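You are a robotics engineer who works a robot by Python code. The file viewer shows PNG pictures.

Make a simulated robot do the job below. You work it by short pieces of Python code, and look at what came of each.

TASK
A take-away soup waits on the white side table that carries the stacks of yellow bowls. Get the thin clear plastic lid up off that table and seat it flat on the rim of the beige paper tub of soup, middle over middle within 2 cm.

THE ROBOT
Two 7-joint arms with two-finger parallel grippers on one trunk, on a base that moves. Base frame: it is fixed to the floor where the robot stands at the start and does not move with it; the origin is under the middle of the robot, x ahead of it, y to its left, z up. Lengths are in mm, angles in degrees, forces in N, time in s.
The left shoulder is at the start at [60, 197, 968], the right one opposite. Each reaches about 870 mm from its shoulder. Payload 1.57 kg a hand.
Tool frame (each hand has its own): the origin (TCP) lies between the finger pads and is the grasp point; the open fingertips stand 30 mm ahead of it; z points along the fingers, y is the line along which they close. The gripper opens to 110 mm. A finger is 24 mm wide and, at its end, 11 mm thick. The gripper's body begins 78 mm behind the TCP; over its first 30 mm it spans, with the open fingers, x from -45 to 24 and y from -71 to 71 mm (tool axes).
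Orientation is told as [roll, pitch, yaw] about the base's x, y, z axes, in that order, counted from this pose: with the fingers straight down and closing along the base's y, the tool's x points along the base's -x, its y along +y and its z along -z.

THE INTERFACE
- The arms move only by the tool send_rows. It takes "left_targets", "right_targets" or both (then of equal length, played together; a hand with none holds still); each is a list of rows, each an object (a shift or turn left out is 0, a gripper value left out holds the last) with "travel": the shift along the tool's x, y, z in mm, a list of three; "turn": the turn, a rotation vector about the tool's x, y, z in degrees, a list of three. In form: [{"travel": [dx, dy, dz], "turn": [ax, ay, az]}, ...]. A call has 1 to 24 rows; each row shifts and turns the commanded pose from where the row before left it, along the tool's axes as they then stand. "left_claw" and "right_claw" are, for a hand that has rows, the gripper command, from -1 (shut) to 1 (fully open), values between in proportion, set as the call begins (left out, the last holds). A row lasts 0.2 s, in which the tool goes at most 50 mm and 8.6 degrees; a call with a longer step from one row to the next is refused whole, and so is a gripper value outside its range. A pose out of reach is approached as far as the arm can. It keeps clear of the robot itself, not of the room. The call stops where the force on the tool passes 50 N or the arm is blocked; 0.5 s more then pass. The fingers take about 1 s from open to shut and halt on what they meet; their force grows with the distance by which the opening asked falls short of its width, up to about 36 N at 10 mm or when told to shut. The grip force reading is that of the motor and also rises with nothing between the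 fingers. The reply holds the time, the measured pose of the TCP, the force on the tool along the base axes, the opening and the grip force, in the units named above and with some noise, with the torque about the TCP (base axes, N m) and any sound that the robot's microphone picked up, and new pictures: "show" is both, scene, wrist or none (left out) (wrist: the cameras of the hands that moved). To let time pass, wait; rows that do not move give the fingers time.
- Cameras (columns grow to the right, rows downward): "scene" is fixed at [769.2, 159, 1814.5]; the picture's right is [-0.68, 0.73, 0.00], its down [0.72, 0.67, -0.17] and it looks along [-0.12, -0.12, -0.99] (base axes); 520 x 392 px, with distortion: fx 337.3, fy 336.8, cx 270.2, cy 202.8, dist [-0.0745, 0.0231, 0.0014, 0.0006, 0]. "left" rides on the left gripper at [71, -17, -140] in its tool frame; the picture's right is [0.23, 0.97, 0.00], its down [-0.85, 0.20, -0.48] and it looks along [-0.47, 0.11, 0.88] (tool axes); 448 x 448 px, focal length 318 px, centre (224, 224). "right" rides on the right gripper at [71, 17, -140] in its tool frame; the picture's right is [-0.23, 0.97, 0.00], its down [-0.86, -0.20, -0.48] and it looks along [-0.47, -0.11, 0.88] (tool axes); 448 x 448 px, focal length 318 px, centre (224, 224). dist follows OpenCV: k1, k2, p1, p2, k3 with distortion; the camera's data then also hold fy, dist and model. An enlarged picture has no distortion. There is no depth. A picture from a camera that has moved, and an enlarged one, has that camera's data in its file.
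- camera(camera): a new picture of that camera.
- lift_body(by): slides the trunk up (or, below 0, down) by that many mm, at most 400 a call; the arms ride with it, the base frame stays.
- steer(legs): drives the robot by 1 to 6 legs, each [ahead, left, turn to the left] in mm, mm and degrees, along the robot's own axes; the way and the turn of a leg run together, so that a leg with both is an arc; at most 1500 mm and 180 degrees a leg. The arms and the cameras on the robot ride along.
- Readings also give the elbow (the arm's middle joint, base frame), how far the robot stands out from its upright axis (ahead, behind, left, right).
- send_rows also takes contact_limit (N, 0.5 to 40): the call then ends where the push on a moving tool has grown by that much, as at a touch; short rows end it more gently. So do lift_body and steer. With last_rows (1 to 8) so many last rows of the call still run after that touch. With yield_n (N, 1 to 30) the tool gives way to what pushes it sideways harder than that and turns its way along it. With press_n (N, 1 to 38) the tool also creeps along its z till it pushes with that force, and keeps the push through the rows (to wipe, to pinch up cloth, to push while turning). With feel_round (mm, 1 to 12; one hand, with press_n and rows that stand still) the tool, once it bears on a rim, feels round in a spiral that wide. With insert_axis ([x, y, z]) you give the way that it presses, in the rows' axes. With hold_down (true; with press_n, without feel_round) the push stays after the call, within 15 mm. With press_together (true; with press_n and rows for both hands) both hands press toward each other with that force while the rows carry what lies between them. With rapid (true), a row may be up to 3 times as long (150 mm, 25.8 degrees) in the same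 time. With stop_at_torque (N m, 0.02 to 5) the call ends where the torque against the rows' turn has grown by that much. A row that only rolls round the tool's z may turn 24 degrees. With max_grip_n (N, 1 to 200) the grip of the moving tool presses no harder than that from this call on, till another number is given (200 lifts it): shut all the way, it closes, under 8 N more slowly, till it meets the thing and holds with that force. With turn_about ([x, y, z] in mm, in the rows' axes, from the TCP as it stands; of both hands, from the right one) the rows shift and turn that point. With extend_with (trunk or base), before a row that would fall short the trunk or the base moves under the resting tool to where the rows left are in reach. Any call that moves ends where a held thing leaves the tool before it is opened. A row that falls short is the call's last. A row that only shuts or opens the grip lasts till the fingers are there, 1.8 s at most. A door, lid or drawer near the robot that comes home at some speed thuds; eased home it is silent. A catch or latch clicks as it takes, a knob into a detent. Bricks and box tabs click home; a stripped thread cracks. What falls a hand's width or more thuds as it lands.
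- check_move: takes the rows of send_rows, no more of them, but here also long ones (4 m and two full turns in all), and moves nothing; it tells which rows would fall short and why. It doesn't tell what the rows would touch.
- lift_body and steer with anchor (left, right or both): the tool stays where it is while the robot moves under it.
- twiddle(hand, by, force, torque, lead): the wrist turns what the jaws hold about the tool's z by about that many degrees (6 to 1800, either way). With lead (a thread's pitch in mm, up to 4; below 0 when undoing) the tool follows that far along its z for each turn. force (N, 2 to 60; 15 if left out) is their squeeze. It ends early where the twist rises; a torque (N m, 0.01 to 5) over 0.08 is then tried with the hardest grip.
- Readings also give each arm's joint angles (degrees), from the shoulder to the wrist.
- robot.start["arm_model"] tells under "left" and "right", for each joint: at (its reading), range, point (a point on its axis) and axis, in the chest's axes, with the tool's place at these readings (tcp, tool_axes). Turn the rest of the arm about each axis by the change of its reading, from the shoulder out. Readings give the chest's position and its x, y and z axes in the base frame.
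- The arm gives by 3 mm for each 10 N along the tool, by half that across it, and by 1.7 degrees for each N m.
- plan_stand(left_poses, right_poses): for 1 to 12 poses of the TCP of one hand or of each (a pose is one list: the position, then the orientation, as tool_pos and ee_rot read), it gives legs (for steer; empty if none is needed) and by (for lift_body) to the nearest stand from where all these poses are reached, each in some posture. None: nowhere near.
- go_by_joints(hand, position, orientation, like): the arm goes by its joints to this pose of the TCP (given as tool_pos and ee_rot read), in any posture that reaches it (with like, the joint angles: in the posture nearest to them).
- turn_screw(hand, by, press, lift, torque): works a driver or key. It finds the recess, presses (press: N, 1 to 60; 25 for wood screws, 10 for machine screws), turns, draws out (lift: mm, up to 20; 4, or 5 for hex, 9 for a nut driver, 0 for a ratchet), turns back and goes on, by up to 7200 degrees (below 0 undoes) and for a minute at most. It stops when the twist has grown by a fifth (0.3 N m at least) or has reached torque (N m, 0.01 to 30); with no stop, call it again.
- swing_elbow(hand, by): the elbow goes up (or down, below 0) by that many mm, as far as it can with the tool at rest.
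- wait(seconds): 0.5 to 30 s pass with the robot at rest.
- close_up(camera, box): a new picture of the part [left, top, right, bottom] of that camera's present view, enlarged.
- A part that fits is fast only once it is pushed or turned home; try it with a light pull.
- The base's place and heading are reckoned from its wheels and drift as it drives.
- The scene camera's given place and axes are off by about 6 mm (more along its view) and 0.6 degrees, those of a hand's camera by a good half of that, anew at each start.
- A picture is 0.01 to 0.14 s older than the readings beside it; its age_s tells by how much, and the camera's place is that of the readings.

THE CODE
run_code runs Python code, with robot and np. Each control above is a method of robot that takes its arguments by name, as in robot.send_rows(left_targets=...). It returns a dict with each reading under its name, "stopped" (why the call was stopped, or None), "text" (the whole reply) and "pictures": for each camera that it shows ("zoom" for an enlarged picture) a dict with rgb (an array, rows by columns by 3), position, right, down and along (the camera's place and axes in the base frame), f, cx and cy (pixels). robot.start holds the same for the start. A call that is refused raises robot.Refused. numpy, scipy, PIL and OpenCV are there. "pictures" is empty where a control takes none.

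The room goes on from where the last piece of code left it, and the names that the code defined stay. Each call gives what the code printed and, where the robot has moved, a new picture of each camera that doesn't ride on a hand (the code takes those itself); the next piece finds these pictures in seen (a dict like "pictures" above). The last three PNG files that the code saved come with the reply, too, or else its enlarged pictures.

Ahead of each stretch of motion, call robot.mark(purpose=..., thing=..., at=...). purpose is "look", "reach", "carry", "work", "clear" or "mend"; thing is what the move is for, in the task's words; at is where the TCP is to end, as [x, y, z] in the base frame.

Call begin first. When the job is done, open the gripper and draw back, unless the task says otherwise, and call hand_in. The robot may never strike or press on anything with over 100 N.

Request:
begin()

```text
The code runs in /workdir/runs/start0.
t: 0.0
left_tool_pos: [375.1, 297.3, 1021.5]
left_ee_rot: [0.0, 0.1, 0.0]
left_force: [-1.2, 0.7, -0.3]
left_ft_torque: [0.01, -0.02, -0.01]
left_gripper_width: 109.9
left_grip_force: 0.0
left_joint angles: [13.8, -3.2, -3.6, 102.1, -0.2, 81.0, -17.3]
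left_elbow: [77.5, 205.5, 1279.8]
right_tool_pos: [364.1, -110.5, 1097.8]
right_ee_rot: [0.0, 0.0, 0.0]
right_force: [-0.1, 0.8, 0.2]
right_ft_torque: [0.0, -0.01, -0.02]
right_gripper_width: 110.0
right_grip_force: 0.0
right_joint angles: [-11.3, -4.7, 4.2, 89.7, 0.3, 94.9, 15.6]
right_elbow: [67.9, -194.0, 1281.9]
trunk travel left (down, up): [-463.0, 527.0]
robot x, y, heading: [0.6, 1.2, -0.1]
stands out: [422.0, 329.0, 368.0, 298.0]
chest position: [0.6, 0.8, 968.1]
chest axes: [[1.0, 0.0, -0.0013], [0.0, 1.0, -0.0005], [0.0013, 0.0005, 1.0]]
at 0 s; pictures: scene
```

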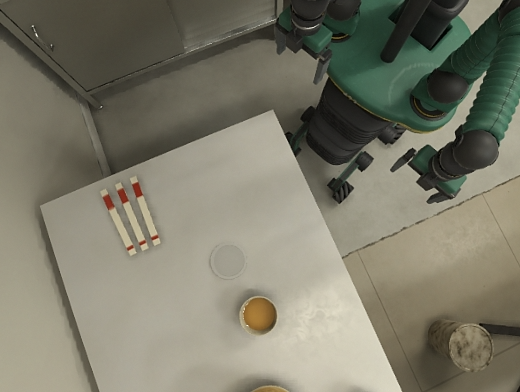

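```python
import numpy as np, cv2
from PIL import Image
print(robot.start.keys())
print(robot.start['arm_model'])
s=robot.start['pictures']['scene']
print({k:v for k,v in s.items() if k!='rgb'})
z=robot.close_up(camera='scene',box=[195,230,305,345])
Z1=z['pictures']['zoom']
print({k:v for k,v in Z1.items() if k!='rgb'}, Z1['rgb'].shape)
Image.fromarray(Z1['rgb']).save('z1.png')
l=robot.camera(camera='left')['pictures']['left']; r=robot.camera(camera='right')['pictures']['right']
Image.fromarray(l['rgb']).save('l.png');Image.fromarray(r['rgb']).save('r.png')
print({k:v for k,v in l.items() if k!='rgb'})
print({k:v for k,v in r.items() if k!='rgb'})
```

```text
dict_keys(['stopped', 'text', 't', 'left_tool_pos', 'left_ee_rot', 'left_force', 'left_ft_torque', 'left_gripper_width', 'left_grip_force', 'left_joint angles', 'left_elbow', 'right_tool_pos', 'right_ee_rot', 'right_force', 'right_ft_torque', 'right_gripper_width', 'right_grip_force', 'right_joint angles', 'right_elbow', 'trunk travel left (down, up)', 'robot x, y, heading', 'stands out', 'chest position', 'chest axes', 'pictures', 'arm_model'])
{'left': {'at': [13.76, -3.16, -3.6, 102.1, -0.2, 81.04, -17.32], 'range': [[-129.0, 129.0], [-18.0, 155.0], [-147.0, 147.0], [2.0, 147.0], [-164.0, 164.0], [-115.0, 115.0], [-172.0, 172.0]], 'point': [[58.9, 196.8, -98.9], [58.8, 196.7, 1.1], [53.7, 195.5, 94.2], [75.6, 203.1, 313.3], [174.2, 233.9, 333.1], [372.6, 295.8, 300.6], [372.7, 295.9, 230.6]], 'axis': [[-0.0013, -0.0005, 1.0], [-0.2378, 0.9713, 0.0002], [0.0547, 0.0136, -0.9984], [-0.2982, 0.9545, -0.0034], [-0.9433, -0.2941, 0.1542], [-0.2976, 0.9547, 0.0], [-0.0015, -0.0005, 1.0]], 'slides': [False, False, False, False, False, False, False], 'tcp': [373.0, 295.9, 57.6], 'tool_axes': [[-1.0, 0.0, -0.0015], [0.0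, 1.0, 0.0005], [0.0015, 0.0005, -1.0]]}, 'right': {'at': [-11.32, -4.67, 4.23, 89.75, 0.32, 94.89, 15.56], 'range': [[-129.0, 129.0], [-18.0, 155.0], [-147.0, 147.0], [2.0, 147.0], [-164.0, 164.0], [-115.0, 115.0], [-172.0, 172.0]], 'point': [[58.9, -197.6, -99.1], [58.8, -197.6, 0.9], [51.2, -199.2, 93.8], [67.7, -193.3, 313.4], [159.7, -167.4, 357.4], [361.6, -111.2, 375.7], [361.7, -111.2, 305.7]], 'axis': [[0.0013, 0.0005, -1.0], [-0.1963, 0.9805, 0.0002], [-0.0811, -0.0164, 0.9966], [-0.2679, 0.9634, -0.0059], [0.9597, 0.2673, 0.0869], [-0.2683, 0.9633, -0.0003], [0.0017, 0.0001, -1.0]], 'slides': [False, False, False, False, False, False, False], 'tcp': [362.0, -111.1, 132.7], 'tool_axes': [[-1.0, -0.0001, -0.0017], [-0.0001, 1.0, 0.0001], [0.0017, 0.0001, -1.0]]}}
{'position': array([ 769.2,  159. , 1814.5]), 'right': array([-0.6798,  0.7334,  0.    ]), 'down': array([ 0.7227,  0.6699, -0.17  ]), 'along': array([-0.1247, -0.1156, -0.9854]), 'f': 337.3, 'cx': 270.2, 'cy': 202.8, 'fy': 336.8, 'dist': array([-0.0745,  0.0231,  0.0014,  0.0006,  0.    ]), 'model': 'radial', 'age_s': 0.041}
{'position': array([ 769.2,  159. , 1814.5]), 'right': array([-0.6798,  0.7334,  0.    ]), 'down': array([ 0.7227,  0.6699, -0.17  ]), 'along': array([-0.1247, -0.1156, -0.9854]), 'f': 1126.3, 'cx': 328.8, 'cy': -91.1, 'age_s': 0.041} (392, 520, 3)
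{'position': array([ 306.1,  279.7, 1161.9]), 'right': array([-2.272e-01,  9.739e-01, -4.000e-04]), 'down': array([0.8552, 0.1997, 0.4783]), 'along': array([ 0.4658,  0.1083, -0.8782]), 'f': 318.5, 'cx': 224.0, 'cy': 224.0, 'age_s': 0.027}
{'position': array([ 294.2,  -93.1, 1236. ]), 'right': array([ 2.275e-01,  9.738e-01, -7.000e-04]), 'down': array([ 0.8549, -0.1994,  0.479 ]), 'along': array([ 0.4663, -0.1096, -0.8778]), 'f': 318.5, 'cx': 224.0, 'cy': 224.0, 'age_s': 0.019}
at 0 s; pictures: z1.png, l.png, r.png
```

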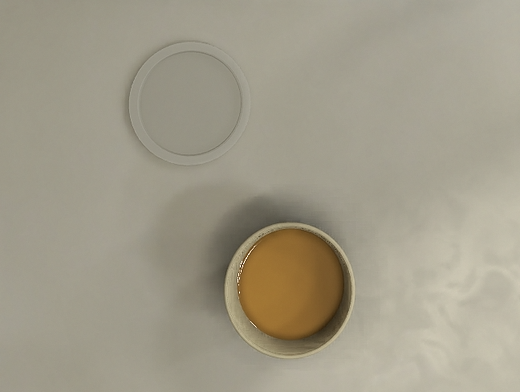

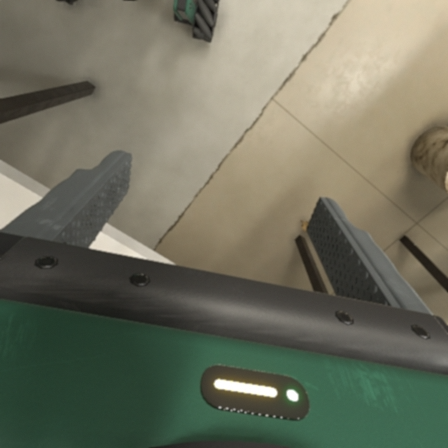

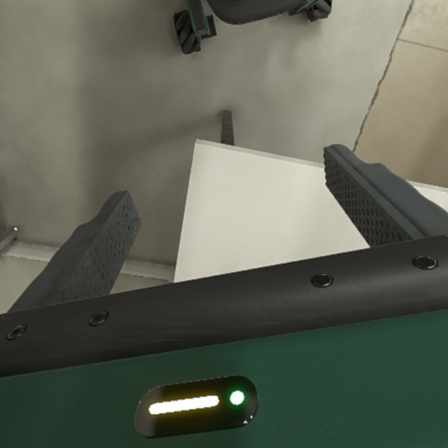

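```python
def ray(c,u,v):
    fy=c.get('fy',c['f'])
    if 'dist' in c:
        K=np.array([[c['f'],0,c['cx']],[0,fy,c['cy']],[0,0,1]])
        x,y=cv2.undistortPoints(np.array([[[u,v]]],float),K,np.array(c['dist'],float))[0,0]
    else:
        x,y=(u-c['cx'])/c['f'],(v-c['cy'])/fy
    d=np.array(c['along'])+x*np.array(c['right'])+y*np.array(c['down'])
    return np.array(c['position'],float),d/np.linalg.norm(d)
def onz(c,u,v,z):
    p,d=ray(c,u,v); return p+d*(z-p[2])/d[2]
def tri(rs):
    A=np.zeros((3,3));b=np.zeros(3)
    for p,d in rs:
        M=np.eye(3)-np.outer(d,d);A+=M;b+=M@p
    x=np.linalg.solve(A,b)
    return x,[np.linalg.norm((np.eye(3)-np.outer(d,d))@(x-p)) for p,d in rs]
def proj(c,P):
    P=np.atleast_2d(P)-np.array(c['position'])
    x=P@np.array(c['right']);y=P@np.array(c['down']);z=P@np.array(c['along'])
    x=x/z;y=y/z
    if 'dist' in c:
        k1,k2,p1,p2,k3=c['dist'];r2=x*x+y*y;k=1+k1*r2+k2*r2**2
        x,y=x*k+2*p1*x*y+p2*(r2+2*x*x),y*k+p1*(r2+2*y*y)+2*p2*x*y
    return np.stack([c['cx']+c['f']*x,c['cy']+c.get('fy',c['f'])*y],1)
def zoom(cam,box,name=None):
    z=robot.close_up(camera=cam,box=[int(b) for b in box])['pictures']['zoom']
    if name: Image.fromarray(z['rgb']).save(name)
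    return z
print(tri([ray(s,273,110),ray(r,196,141)]))
Za=zoom('scene',[250,92,300,130],'a.png')
Zb=zoom('right',[170,110,245,185],'b.png')
Zl=zoom('scene',[198,238,258,284],'c.png')
print({k:v for k,v in Zl.items() if k!='rgb'})
```

```text
(array([ 399.78167967, -164.67137425,  769.906186  ]), [np.float64(5.143000614895106), np.float64(5.143000614895106)])
{'position': array([ 769.2,  159. , 1814.5]), 'right': array([-0.6798,  0.7334,  0.    ]), 'down': array([ 0.7227,  0.6699, -0.17  ]), 'along': array([-0.1247, -0.1156, -0.9854]), 'f': 2833.9, 'cx': 616.8, 'cy': -296.2, 'age_s': 0.041}
at 0 s; pictures: a.png, b.png, c.png
```

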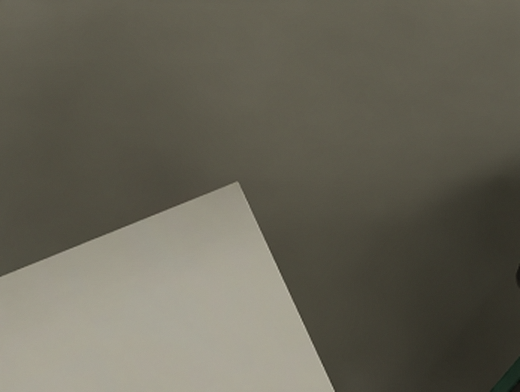

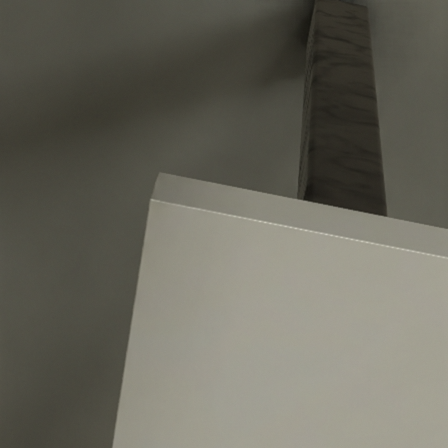

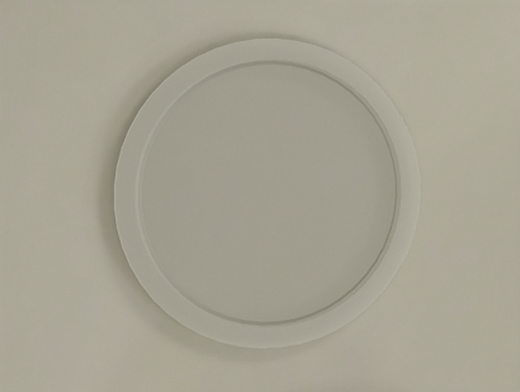

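```python
print(tri([ray(s if False else Za,238,182),ray(Zb,151,199)]))
for zt in (730,750,770):
    print('zt',zt)
    P=np.array([onz(Zl,u,v,zt) for u,v in [(114,196),(421,190),(268,38),(268,348)]])
    print(P.round(1), P.mean(0), np.linalg.norm(P[0]-P[1]), np.linalg.norm(P[2]-P[3]))
    print('table',[onz(s,u,v,zt).round(0) for u,v in [(273,110),(40,206),(403,391),(98,391),(342,257)]])
    for h in (60,90):
        P=np.array([onz(Z1,u,v,zt+h) for u,v in [(224,290),(355,290),(289,222),(289,358)]])
        print('tub',h,P.mean(0), np.linalg.norm(P[0]-P[1]), np.linalg.norm(P[2]-P[3]))
Zt=zoom('scene',[225,288,293,342],'a.png')
Zw=zoom('scene',[150,200,410,392],'b.png')
```

```text
(array([ 401.19459442, -164.99699383,  775.63387198]), [np.float64(4.3291331959821715), np.float64(4.329133195982174)])
zt 730
[[899.   20.8 730. ]
 [818.6 104.1 730. ]
 [816.9  22.2 730. ]
 [899.7 102.2 730. ]] [858.55230999  62.3220883  730.        ] 115.75292289723303 115.23893530547969
table [array([ 387., -182.,  730.]), array([1166., -530.,  730.]), array([784., 726., 730.]), array([1424.,   42.,  730.]), array([605., 319., 730.])]
tub 60 [910.16472484 242.61859875 790.        ] 114.25576902238994 113.7414469014595
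tub 90 [906.03691444 240.1700307  820.        ] 110.9100656835205 110.41080423963056
zt 750
[[896.6  23.3 750. ]
 [817.7 105.1 750. ]
 [816.   24.7 750. ]
 [897.3 103.3 750. ]] [856.90450344  64.10499123 750.        ] 113.61824474329607 113.11373594530485
table [array([ 394., -176.,  750.]), array([1159., -517.,  750.]), array([784., 716., 750.]), array([1412.,   45.,  750.]), array([608., 316., 750.])]
tub 60 [907.41285124 240.98622005 810.        ] 112.0253001298103 111.52101846024026
tub 90 [903.28504085 238.53765201 840.        ] 108.67959679094089 108.19037579841121
zt 770
[[894.2  25.9 770. ]
 [816.8 106.1 770. ]
 [815.1  27.2 770. ]
 [894.9 104.3 770. ]] [855.25669689  65.88789417 770.        ] 111.48356658935906 110.98853658513005
table [array([ 401., -170.,  770.]), array([1152., -504.,  770.]), array([784., 705., 770.]), array([1399.,   47.,  770.]), array([611., 313., 770.])]
tub 60 [904.66097765 239.35384136 830.        ] 109.7948312372308 109.3005900190209
tub 90 [900.53316726 236.90527331 860.        ] 106.44912789836135 105.96994735719188
at 0 s; pictures: a.png, b.png
```

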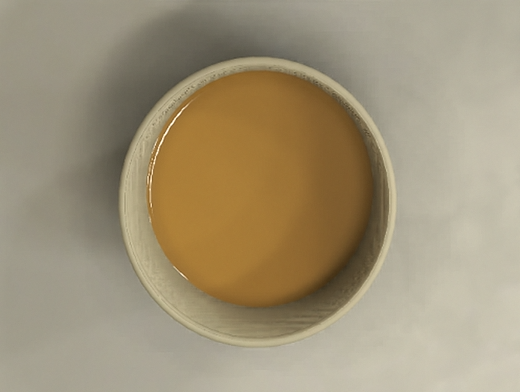

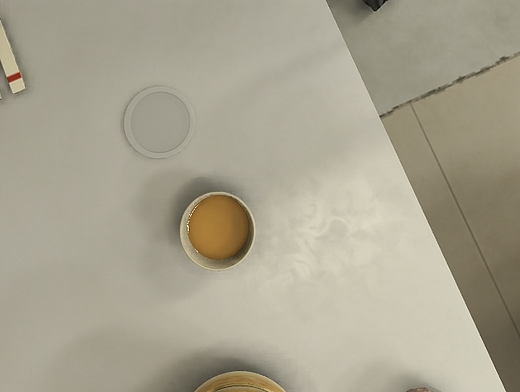

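```python
def avgzoom(cam,box,n=6):
    zs=[zoom(cam,box) for _ in range(n)]
    z=dict(zs[0]); z['avg']=np.mean([q['rgb'].astype(float) for q in zs],0); return z
def enh(z,name,k=2,lo=0.5,hi=99.5):
    a=z['avg'] if 'avg' in z else z['rgb'].astype(float)
    g=a.mean(2);l_,h_=np.percentile(g,[lo,hi])
    g=np.clip((g-l_)/(h_-l_),0,1)*255
    Image.fromarray(cv2.resize(g,None,fx=k,fy=k,interpolation=cv2.INTER_CUBIC).clip(0,255).astype('uint8')).save(name)
Zl=avgzoom('scene',[198,238,258,284]);enh(Zl,'a.png')
Zr=zoom('scene',[260,0,520,220],'b.png')
Zf=zoom('scene',[330,230,520,392],'c.png')
print('leg foot',onz(r,227,112,0),onz(l,92,88,0))
print('other feet',onz(l,298,238,0),onz(l,402,238,0),onz(l,430,150,0))
print('pot',onz(s,447,335,0))
print('wheels',onz(s,340,192,50),onz(r,188,35,50),onz(l,205,25,50),onz(r,318,10,50))
print(robot.plan_stand(left_poses=[[820,30,805,0,0,-24],[860,200,900,0,0,-24]]))
print(robot.plan_stand(right_poses=[[820,30,805,0,0,-24],[860,200,900,0,0,-24]]))
```

```text
leg foot [ 492.45534302 -128.9059715     0.        ] [ 515.22182281 -128.90150169    0.        ]
other feet [916.82622985 745.0638865    0.        ] [ 816.1980701  1175.93999245    0.        ] [ 447.17695322 1091.96403298    0.        ]
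pot [4.25431186e+02 1.10461836e+03 2.27373675e-13]
wheels [248.65958996 186.06112179  50.        ] [ 226.10224005 -196.53964348   50.        ] [254.16309811 209.25475416  50.        ] [253.70868308 215.079731    50.        ]
{'stopped': None, 'text': 'legs: [[225.0, 0.0, 0.0], [0.0, 0.0, -30.0]]\nby: 100.0', 'legs': [[225.0, 0.0, 0.0], [0.0, 0.0, -30.0]], 'by': 100.0, 'pictures': {}}
{'stopped': None, 'text': 'legs: [[375.0, 225.0, 0.0]]\nby: 100.0', 'legs': [[375.0, 225.0, 0.0]], 'by': 100.0, 'pictures': {}}
at 0 s; pictures: scene, a.png, b.png, c.png
```

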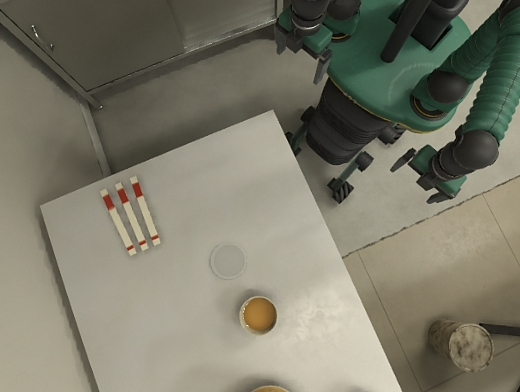

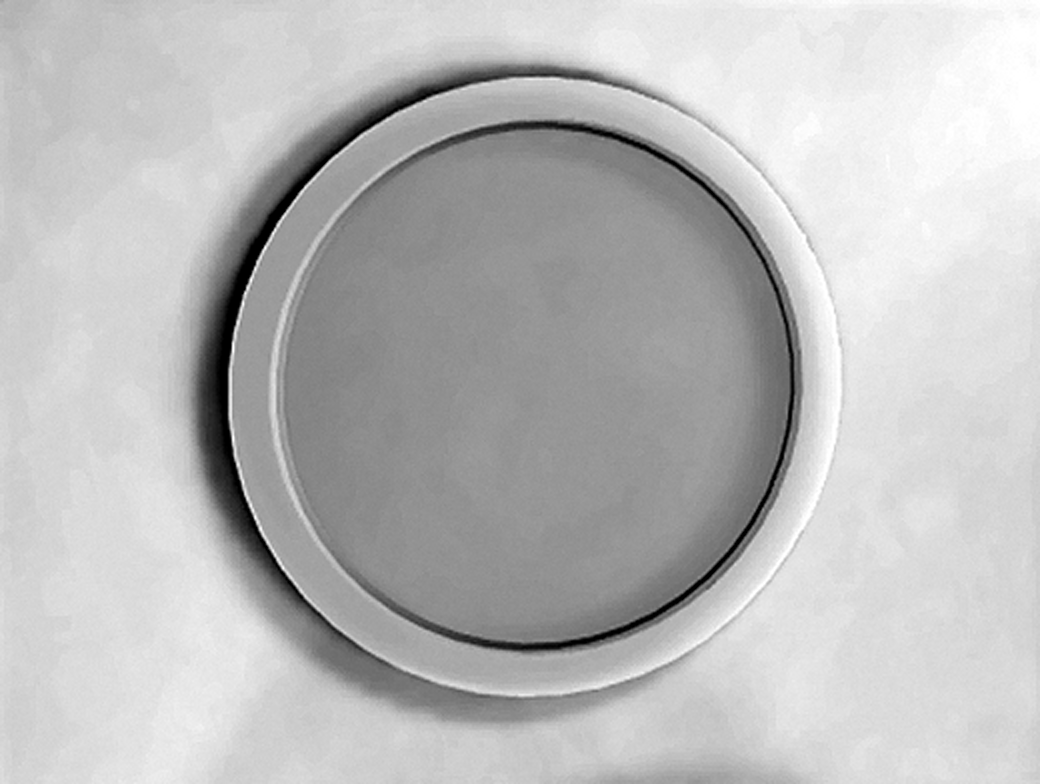

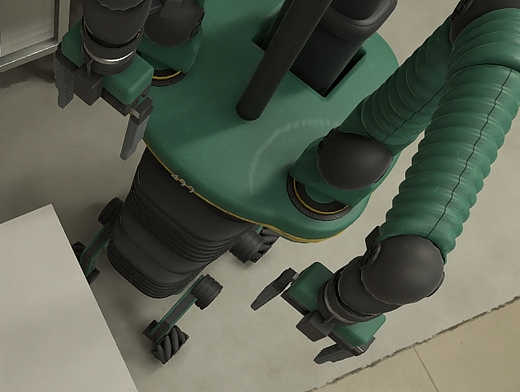

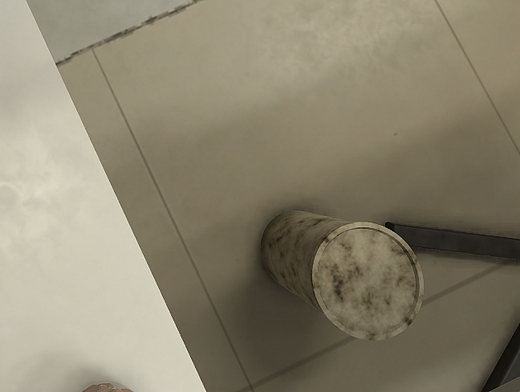

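```python
from scipy.spatial.transform import Rotation as Rot, Slerp
print('chest front',onz(Zr,180,185,850),'column front',onz(Zr,125,280,250))
a=onz(Za,238,182,772);b=onz(s,403,391,772)
T=(b-a)/np.linalg.norm(b-a);N=np.array([T[1],-T[0],0]);th=np.degrees(np.arctan2(N[1],N[0]))
print(N,T,th,a@N)
D=175*N+410*T
h=np.radians(th/2)
al=Rot.from_euler('z',-h).apply(D)/(np.sin(h)/h)
print(al)
robot.mark(purpose='reach',thing='thin clear plastic lid',at=(D+375*N+297*T+[0,0,1021]).round().tolist())
o=robot.steer(legs=[[float(al[0]),float(al[1]),float(th)]])
print(o['text'])
l1=robot.camera(camera='left')['pictures']['left']; r1=robot.camera(camera='right')['pictures']['right']
Image.fromarray(l1['rgb']).save('l.png');Image.fromarray(r1['rgb']).save('r.png')
```

```text
chest front [242.7280249    1.54379722 850.        ] column front [244.29099631 -22.08993195 250.        ]
[ 0.91602694 -0.40111674  0.        ] [0.40111674 0.91602694 0.        ] -23.648010076259823 435.51685912232637
[257.11944248 368.0487237    0.        ]
t: 3.2
left_tool_pos: [777.1, 426.4, 1022.0]
left_ee_rot: [-0.1, 0.1, -23.2]
left_force: [-0.2, 0.1, 0.1]
left_ft_torque: [0.0, 0.0, -0.03]
left_gripper_width: 109.9
left_grip_force: 0.1
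left_joint angles: [13.8, -3.1, -3.6, 102.0, -0.2, 81.1, -17.4]
left_elbow: [467.1, 455.3, 1279.4]
right_tool_pos: [605.1, 55.6, 1097.6]
right_ee_rot: [-0.1, 0.1, -23.1]
right_force: [0.9, 1.1, -0.3]
right_ft_torque: [-0.02, 0.04, -0.03]
right_gripper_width: 110.0
right_grip_force: 0.0
right_joint angles: [-11.4, -4.6, 4.3, 89.6, 0.3, 95.0, 15.6]
right_elbow: [298.6, 97.8, 1280.7]
trunk travel left (down, up): [-463.0, 527.0]
robot x, y, heading: [313.7, 300.3, -23.1]
stands out: [422.0, 313.0, 369.0, 308.0]
chest position: [315.6, 300.1, 967.4]
chest axes: [[0.9196, -0.3929, -0.0014], [0.3929, 0.9196, -0.0009], [0.0016, 0.0003, 1.0]]
at 3 s; pictures: scene, l.png, r.png
```

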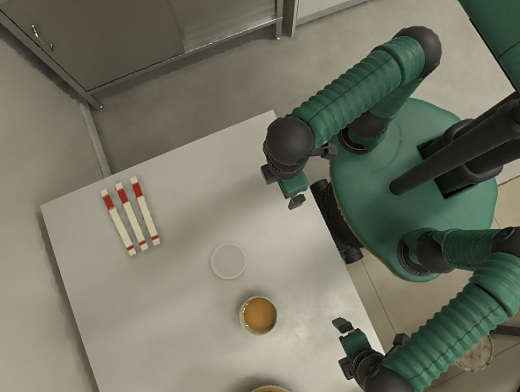

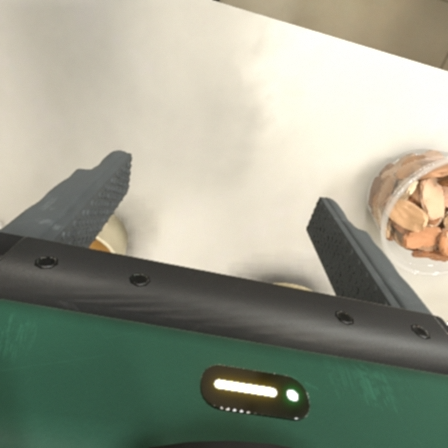

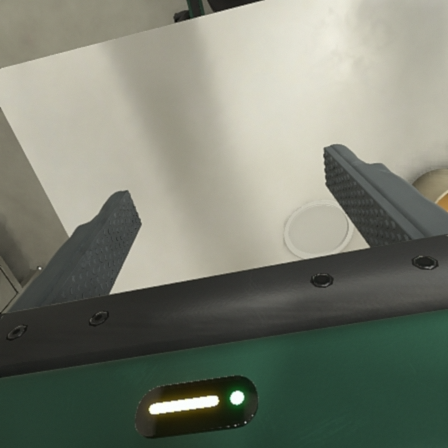

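```python
Rl=avgzoom('right',[278,190,358,270]);enh(Rl,'a.png',lo=18)
Rt=zoom('right',[388,155,448,230],'b.png')
Lt=zoom('left',[60,195,140,275],'c.png')
for q in (Rl,Rt,Lt): print({k:v for k,v in q.items() if k not in('rgb','avg')})
```

```text
{'position': array([ 548.2,  100.2, 1238.1]), 'right': array([ 0.5917,  0.8062, -0.004 ]), 'down': array([ 0.7103, -0.5189,  0.4757]), 'along': array([ 0.3814, -0.2843, -0.8796]), 'f': 1783.7, 'cx': -302.4, 'cy': 190.4, 'age_s': 0.021}
{'position': array([ 548.2,  100.2, 1238.1]), 'right': array([ 0.5917,  0.8062, -0.004 ]), 'down': array([ 0.7103, -0.5189,  0.4757]), 'along': array([ 0.3814, -0.2843, -0.8796]), 'f': 1902.6, 'cx': -890.0, 'cy': 412.2, 'age_s': 0.021}
{'position': array([ 705.6,  438.6, 1162.8]), 'right': array([ 1.743e-01,  9.847e-01, -9.000e-04]), 'down': array([ 0.8655, -0.1528,  0.4771]), 'along': array([ 0.4697, -0.084 , -0.8789]), 'f': 1783.7, 'cx': 918.4, 'cy': 162.4, 'age_s': 0.028}
at 3 s; pictures: a.png, b.png, c.png
```

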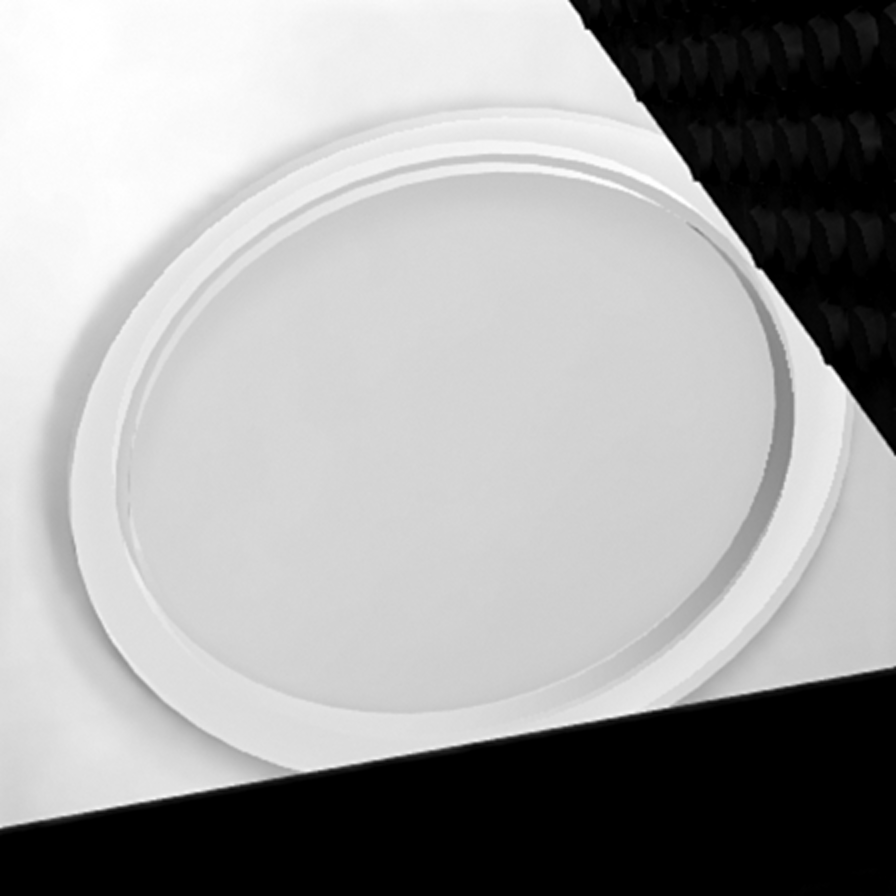

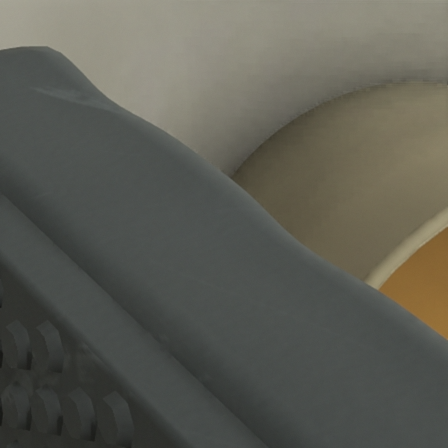

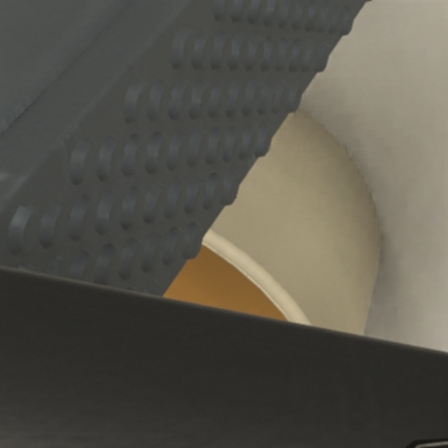

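```python
from scipy.optimize import least_squares
def circ_res(c,pts,x,y,z,r):
    P=np.array([onz(c,u,v,z) for u,v in pts]); return np.hypot(P[:,0]-x,P[:,1]-y)-r
def fitc(views,x0):
    f=lambda p:np.concatenate([circ_res(c,pts,*p) for c,pts in views])
    o=least_squares(f,x0); return o.x.round(1),np.sqrt(np.mean(o.fun**2)).round(2)
H=lambda L:[(u/2,v/2) for u,v in L]
so=H([(229,390),(843,380),(537,76),(532,696)]); si=H([(268,390),(803,383),(537,120),(535,652)]); sf=H([(281,390),(792,383),(538,128),(537,644)])
ro=H([(70,490),(90,600),(150,690),(240,750),(100,380),(180,258),(300,172),(500,117),(600,124),(845,430),(805,545),(720,650)])
ri=H([(795,410),(785,490),(760,545),(720,600),(650,660),(570,703),(500,172),(400,185),(250,255),(150,395)])
rf=H([(775,410),(765,480),(735,540),(700,585),(640,638),(560,680),(480,705),(400,713),(116,490),(500,142)])
print('outer',fitc([(Zl,so),(Rl,ro)],[855,66,770,55]))
print('inner',fitc([(Zl,si),(Rl,ri)],[855,66,770,55]))
print('floor',fitc([(Zl,sf),(Rl,rf)],[855,66,770,55]))
st=[(120,203),(397,200),(258,57),(258,347)]
print('tub L',fitc([(Zt,st),(Lt,[(211,229),(265,270),(312,324)])],[902,238,850,54]))
print('tub R',fitc([(Zt,st),(Rt,[(365,282),(405,240),(447,207)])],[902,238,850,54]))
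print('tub LR',fitc([(Zt,st),(Lt,[(211,229),(265,270),(312,324)]),(Rt,[(365,282),(405,240),(447,207)])],[902,238,850,54]))
```

```text
outer (array([854.2,  68.6, 774.9,  56.4]), np.float64(1.27))
inner (array([854.4,  68.6, 775.6,  48.9]), np.float64(1.39))
floor (array([854.6,  68.9, 769. ,  48.2]), np.float64(1.92))
tub L (array([899. , 236.8, 863.9,  53.1]), np.float64(1.39))
tub R (array([901. , 238.4, 852.9,  53.7]), np.float64(0.99))
tub LR (array([897.9, 234.5, 859.9,  53.5]), np.float64(2.7))
at 3 s; pictures: none, as the robot has not moved
```

```python
R0=np.diag([-1.,1,-1])
def Rof(e): return Rot.from_euler('xyz',e,degrees=True).as_matrix()@R0
def pose(o,h='left'): return np.array(o[h+'_tool_pos'],float),Rof(o[h+'_ee_rot'])
def rows_of(p,R,poses):
    rows=[]
    for q,S in poses:
        rows.append({'travel':(R.T@(q-p)).tolist(),'turn':Rot.from_matrix(R.T@S).as_rotvec(degrees=True).tolist()}); p,R=q,S
    return rows
def path(p,R,q,S,n,via=None,ease=True):
    sl=Slerp([0,1],Rot.from_matrix([R,S]));out=[];q=np.array(q,float)
    for i in range(1,n+1):
        t=i/n
        if ease: t=0.5*t+0.5*(3*t*t-2*t**3)
        C=[p]+[np.array(v,float) for v in (via or [])]+[q]
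        while len(C)>1: C=[(1-t)*a+t*b for a,b in zip(C,C[1:])]
        out.append((C[0],sl(min(t,1)).as_matrix()))
    return out
def brief(o,h='left'):
    print('t',o['t'],'stopped',o['stopped'],{k[len(h)+1:]:o[k] for k in o if k.startswith(h+'_') and 'elbow' not in k})
yaw=6.0; U=np.array([-np.sin(np.radians(yaw)),np.cos(np.radians(yaw)),0])
lid=np.array([854.5,68,775.]);tub=np.array([899,237,860.])
g=lid+52*U
p,R=pose(o); Rg=Rof([0,0,yaw])
hov=np.array([g[0],g[1],865])
P1=path(p,R,hov,Rg,11,via=[[g[0],g[1]+20,990]])
print(np.array([q for q,_ in P1]).round(0))
print(robot.check_move(left_targets=rows_of(p,R,P1+[(np.array([g[0],g[1],799]),Rg),(np.array([g[0],g[1],920]),Rg),(tub+52*U+[0,0,60],Rg),(tub+52*U+[0,0,25],Rg)]))['text'])
```

```text
[[ 785.  395. 1018.]
 [ 795.  354. 1012.]
 [ 806.  310. 1003.]
 [ 817.  265.  990.]
 [ 827.  225.  975.]
 [ 835.  190.  958.]
 [ 841.  162.  938.]
 [ 845.  143.  917.]
 [ 848.  130.  897.]
 [ 849.  123.  879.]
 [ 849.  120.  865.]]
every row is in reach
at 3 s; pictures: scene
```

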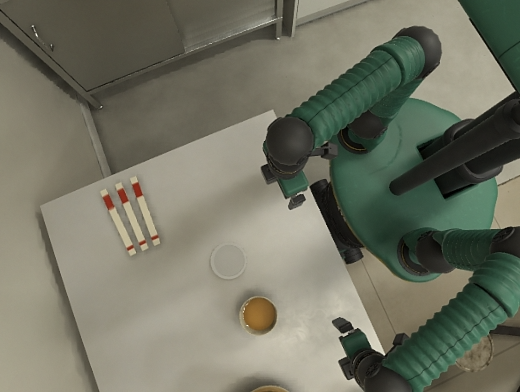

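```python
robot.mark(purpose='reach',thing='thin clear plastic lid',at=[float(g[0]),float(g[1]),800.])
rows=rows_of(p,R,P1)
o=robot.send_rows(left_targets=rows[:5],show='wrist');brief(o);l2=o['pictures']['left']
if not o['stopped']:
    o=robot.send_rows(left_targets=rows[5:],left_claw=-1+2*30/110,show='wrist');brief(o)
l3=robot.camera(camera='left')['pictures']['left']
up=lambda c,name,k=2:Image.fromarray(cv2.resize(c['rgb'],None,fx=k,fy=k,interpolation=cv2.INTER_CUBIC)).save(name)
up(l2,'a.png');up(l3,'b.png')
```

```text
t 5.3 stopped None {'tool_pos': [828.7, 221.2, 979.6], 'ee_rot': [-0.1, 0.1, -10.3], 'force': [0.1, -0.2, -0.5], 'ft_torque': [-0.01, 0.03, 0.03], 'gripper_width': 109.9, 'grip_force': 0.0, 'joint angles': [-3.0, 19.5, 7.3, 81.5, -2.4, 79.0, 23.1]}
t 7.1 stopped None {'tool_pos': [848.4, 120.3, 867.8], 'ee_rot': [0.1, -0.1, 6.1], 'force': [-0.6, 0.3, -0.2], 'ft_torque': [0.0, -0.06, 0.0], 'gripper_width': 29.8, 'grip_force': 0.0, 'joint angles': [-13.9, 38.5, 5.0, 72.2, -3.4, 69.3, 48.3]}
at 7 s; pictures: scene, a.png, b.png
```

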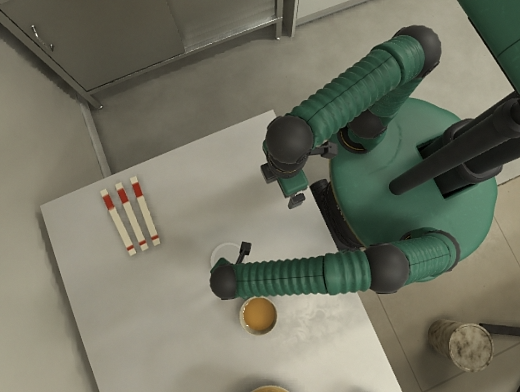

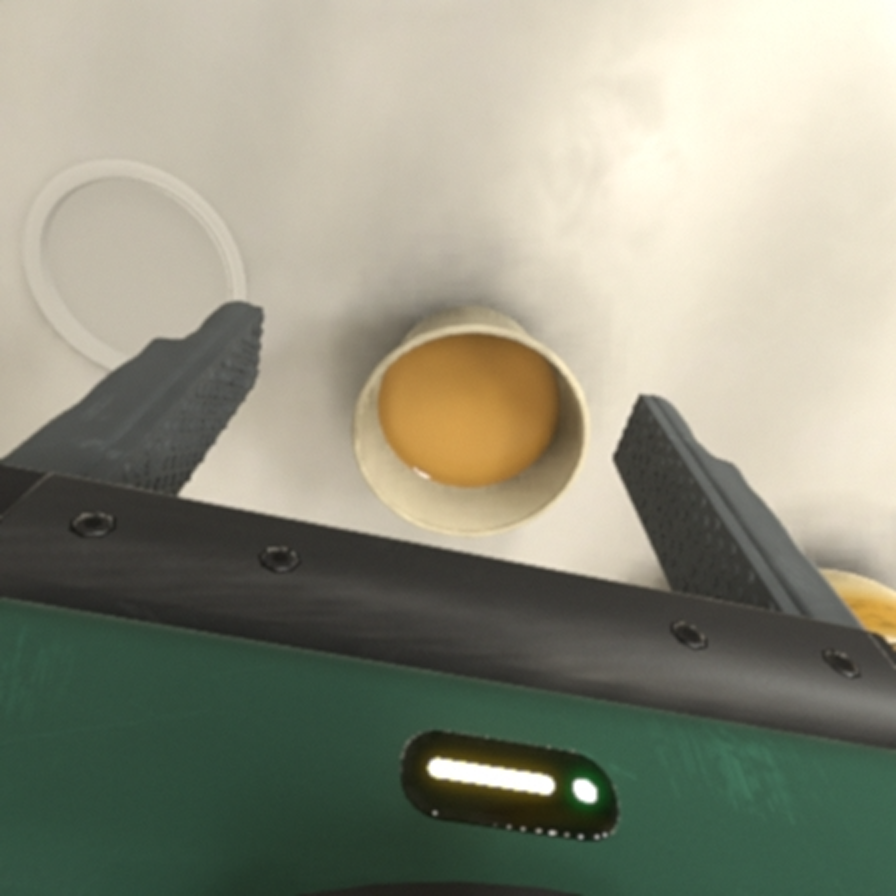

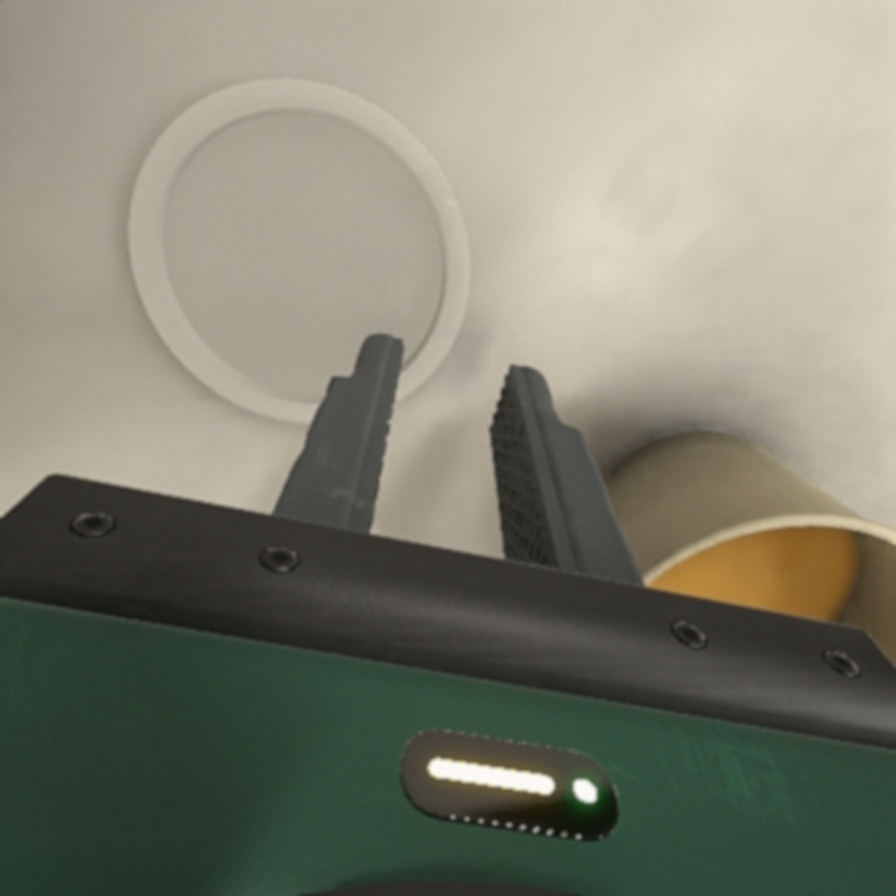

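```python
l2o=H([(23,245),(35,198),(70,167),(115,158),(165,172),(210,205),(238,250),(246,290),(35,300),(65,342),(105,370)])
l3o=H([(128,230),(140,165),(185,107),(285,78),(370,100),(435,160),(470,265),(455,335),(415,390),(300,423),(215,398),(150,320)])
print('lid',fitc([(l2,l2o),(l3,l3o)],[855,66,775,55]))
for zz in (770,775,780):
    oo=least_squares(lambda p:circ_res(l3,l3o,p[0],p[1],zz,p[2]),[855,66,55]);print(zz,oo.x.round(1),oo.fun.std().round(2))
l2t=H([(353,430),(370,375),(410,338),(465,324),(530,340),(575,380),(590,430),(575,482),(535,520),(475,536),(415,523),(370,483)])
l3t=H([(643,577),(690,543),(750,521),(810,514),(860,519),(892,531)])
print('tub',fitc([(l2,l2t),(l3,l3t)],[900,237,860,54]))
print('tub+scene',fitc([(l2,l2t),(l3,l3t),(Zt,st)],[900,237,860,54]))
L3=avgzoom('left',[55,30,245,220],4);enh(L3,'a.png',lo=6)
L3b=avgzoom('left',[180,100,290,230],4);enh(L3b,'b.png')
r3=robot.camera(camera='right')['pictures']['right'];up(r3,'c.png')
print(2*proj(l3,[pose(o)[0]+pose(o)[1]@np.array(v) for v in ([12,15,30],[12,-15,30],[-12,15,30],[-12,-15,30])]))
```

```text
lid (array([843.4,  67. , 799.9,  55.1]), np.float64(0.59))
770 [852.5  62.8  63. ] 0.7
775 [851.   63.5  61.7] 0.69
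780 [849.5  64.2  60.4] 0.67
tub (array([888.3, 235. , 870.8,  52.1]), np.float64(0.61))
tub+scene (array([893.3, 236.5, 864.9,  53.2]), np.float64(2.48))
[[512.35489493 354.6515668 ]
 [408.52519158 331.51375834]
 [490.55393359 428.30986028]
 [392.51282125 407.81550945]]
at 7 s; pictures: a.png, b.png, c.png
```

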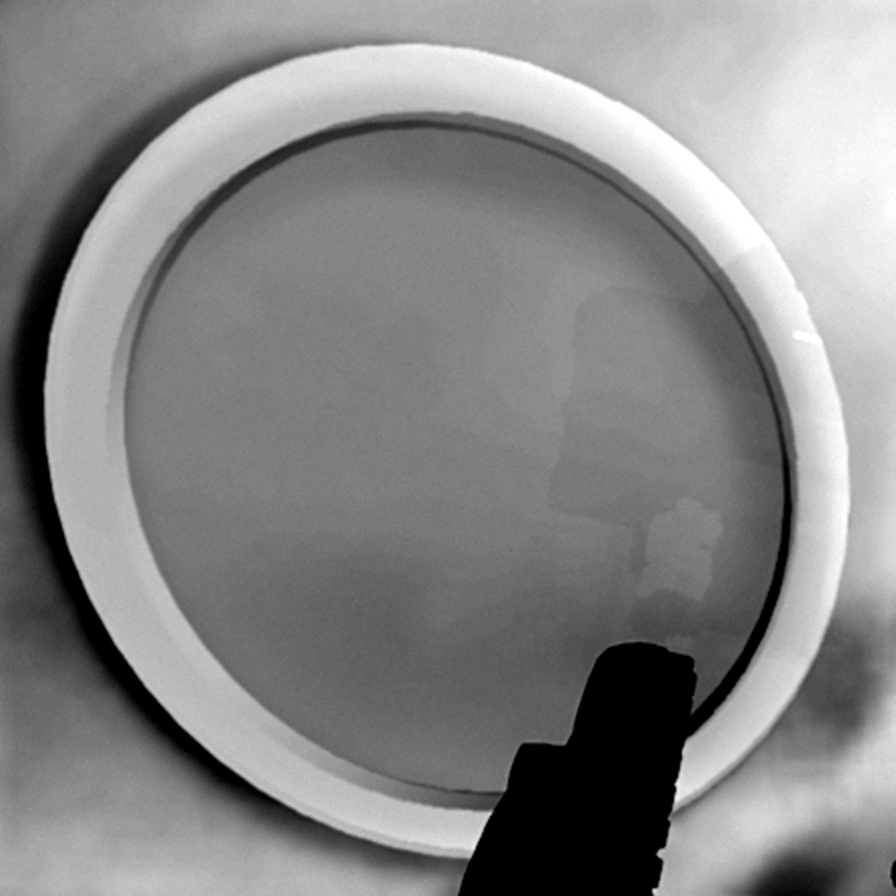

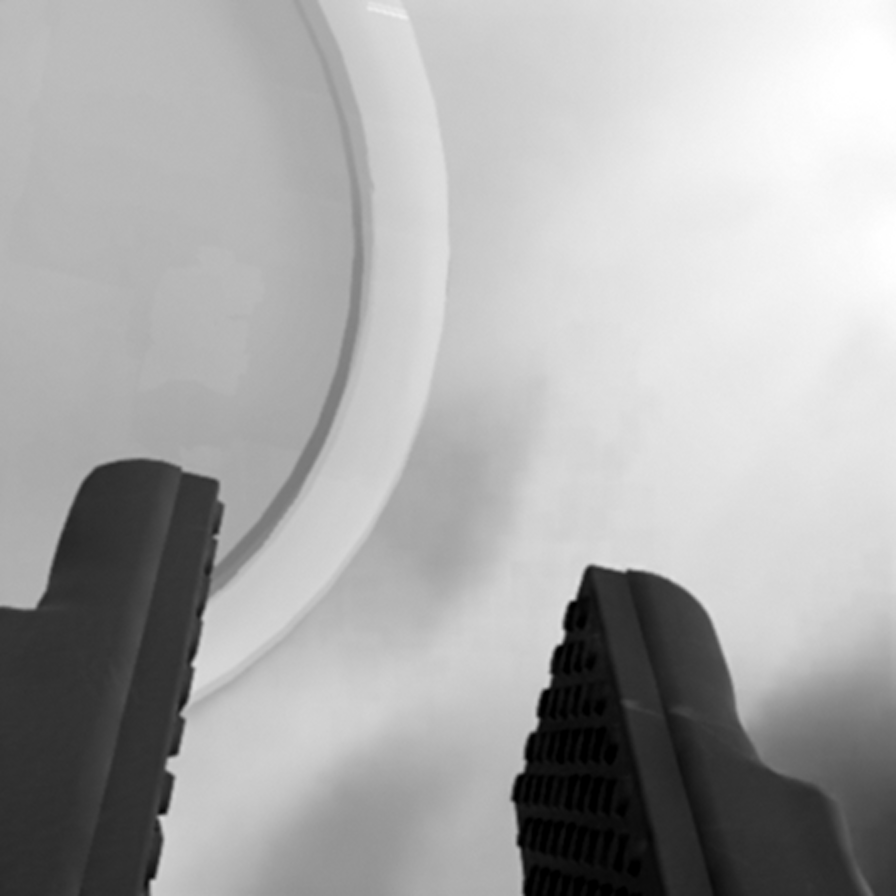

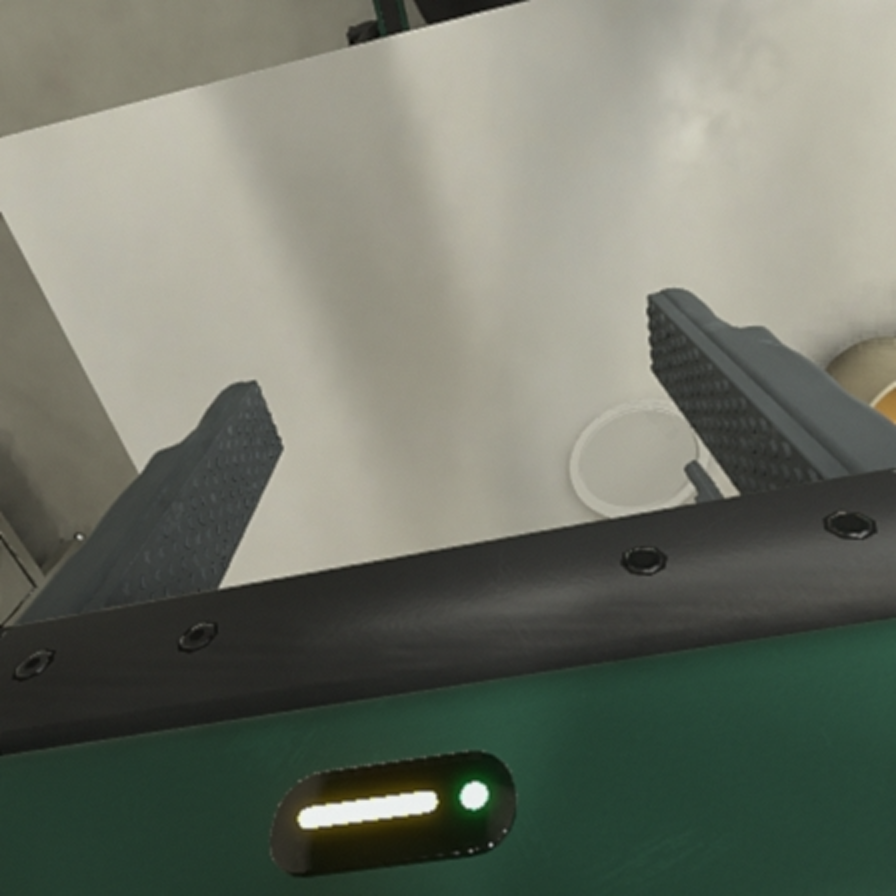

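```python
L3o=H([(45,400),(70,265),(150,145),(270,70),(410,44),(560,77),(700,172),(800,300),(850,490),(825,635),(750,750),(420,855),(300,815),(180,725),(85,580)])
print('lid',fitc([(l2,l2o),(L3,L3o)],[855,66,775,55]))
lid=np.array([843.0,67.2,801.]);g=lid+49.7*U
p,R=pose(o)
o=robot.send_rows(left_targets=rows_of(p,R,path(p,R,[g[0],g[1],840],Rg,3,via=[[g[0],g[1],855]])));brief(o)
p,R=pose(o)
o=robot.send_rows(left_targets=[{'travel':[0,0,1.5]}]*20,contact_limit=2.5,show='wrist');print(o['text'])
L4=avgzoom('left',[20,40,300,320],3);enh(L4,'a.png',lo=20)
L4b=zoom('left',[180,140,290,250]);up(L4b,'b.png')
R4=zoom('right',[278,190,358,270]);up(R4,'c.png')
```

```text
lid (array([843.1,  67.6, 801. ,  54.6]), np.float64(0.5))
t 8.2 stopped None {'tool_pos': [837.8, 115.7, 840.4], 'ee_rot': [0.2, -0.1, 6.1], 'force': [0.4, 0.2, 0.0], 'ft_torque': [0.03, 0.03, 0.02], 'gripper_width': 29.8, 'grip_force': 0.0, 'joint angles': [-15.0, 39.1, 4.9, 76.5, -3.6, 64.4, 49.5]}
t: 9.3
left_tool_pos: [837.0, 118.1, 838.2]
left_ee_rot: [0.1, -0.1, 6.1]
left_force: [0.9, 0.1, 1.2]
left_ft_torque: [-0.01, 0.0, -0.03]
left_gripper_width: 29.8
left_grip_force: 0.2
left_joint angles: [-14.9, 39.1, 4.9, 77.0, -3.5, 63.9, 49.5]
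left_elbow: [620.1, 317.5, 1188.5]
right_tool_pos: [606.5, 53.8, 1098.4]
right_ee_rot: [0.0, 0.1, -23.1]
right_force: [-0.5, -0.4, -0.3]
right_ft_torque: [-0.03, 0.04, 0.0]
right_gripper_width: 110.0
right_grip_force: 0.0
right_joint angles: [-11.3, -4.7, 4.3, 89.7, 0.3, 95.0, 15.6]
right_elbow: [299.4, 95.8, 1279.5]
left joints allow a turn about the tool's z of: [250.0, -110.0]
trunk travel left (down, up): [-463.0, 527.0]
robot x, y, heading: [313.5, 300.1, -23.1]
stands out: [602.0, 313.0, 301.0, 308.0]
chest position: [314.9, 298.1, 965.3]
chest axes: [[0.9196, -0.3929, -0.0018], [0.3929, 0.9196, 0.0004], [0.0015, -0.001, 1.0]]
stopped in row 3 (left hand): the force on the tool changed by as much as was asked; the commanded pose now lies on the row's line, as far along as the tool got
at 9 s; pictures: scene, a.png, b.png, c.png
```

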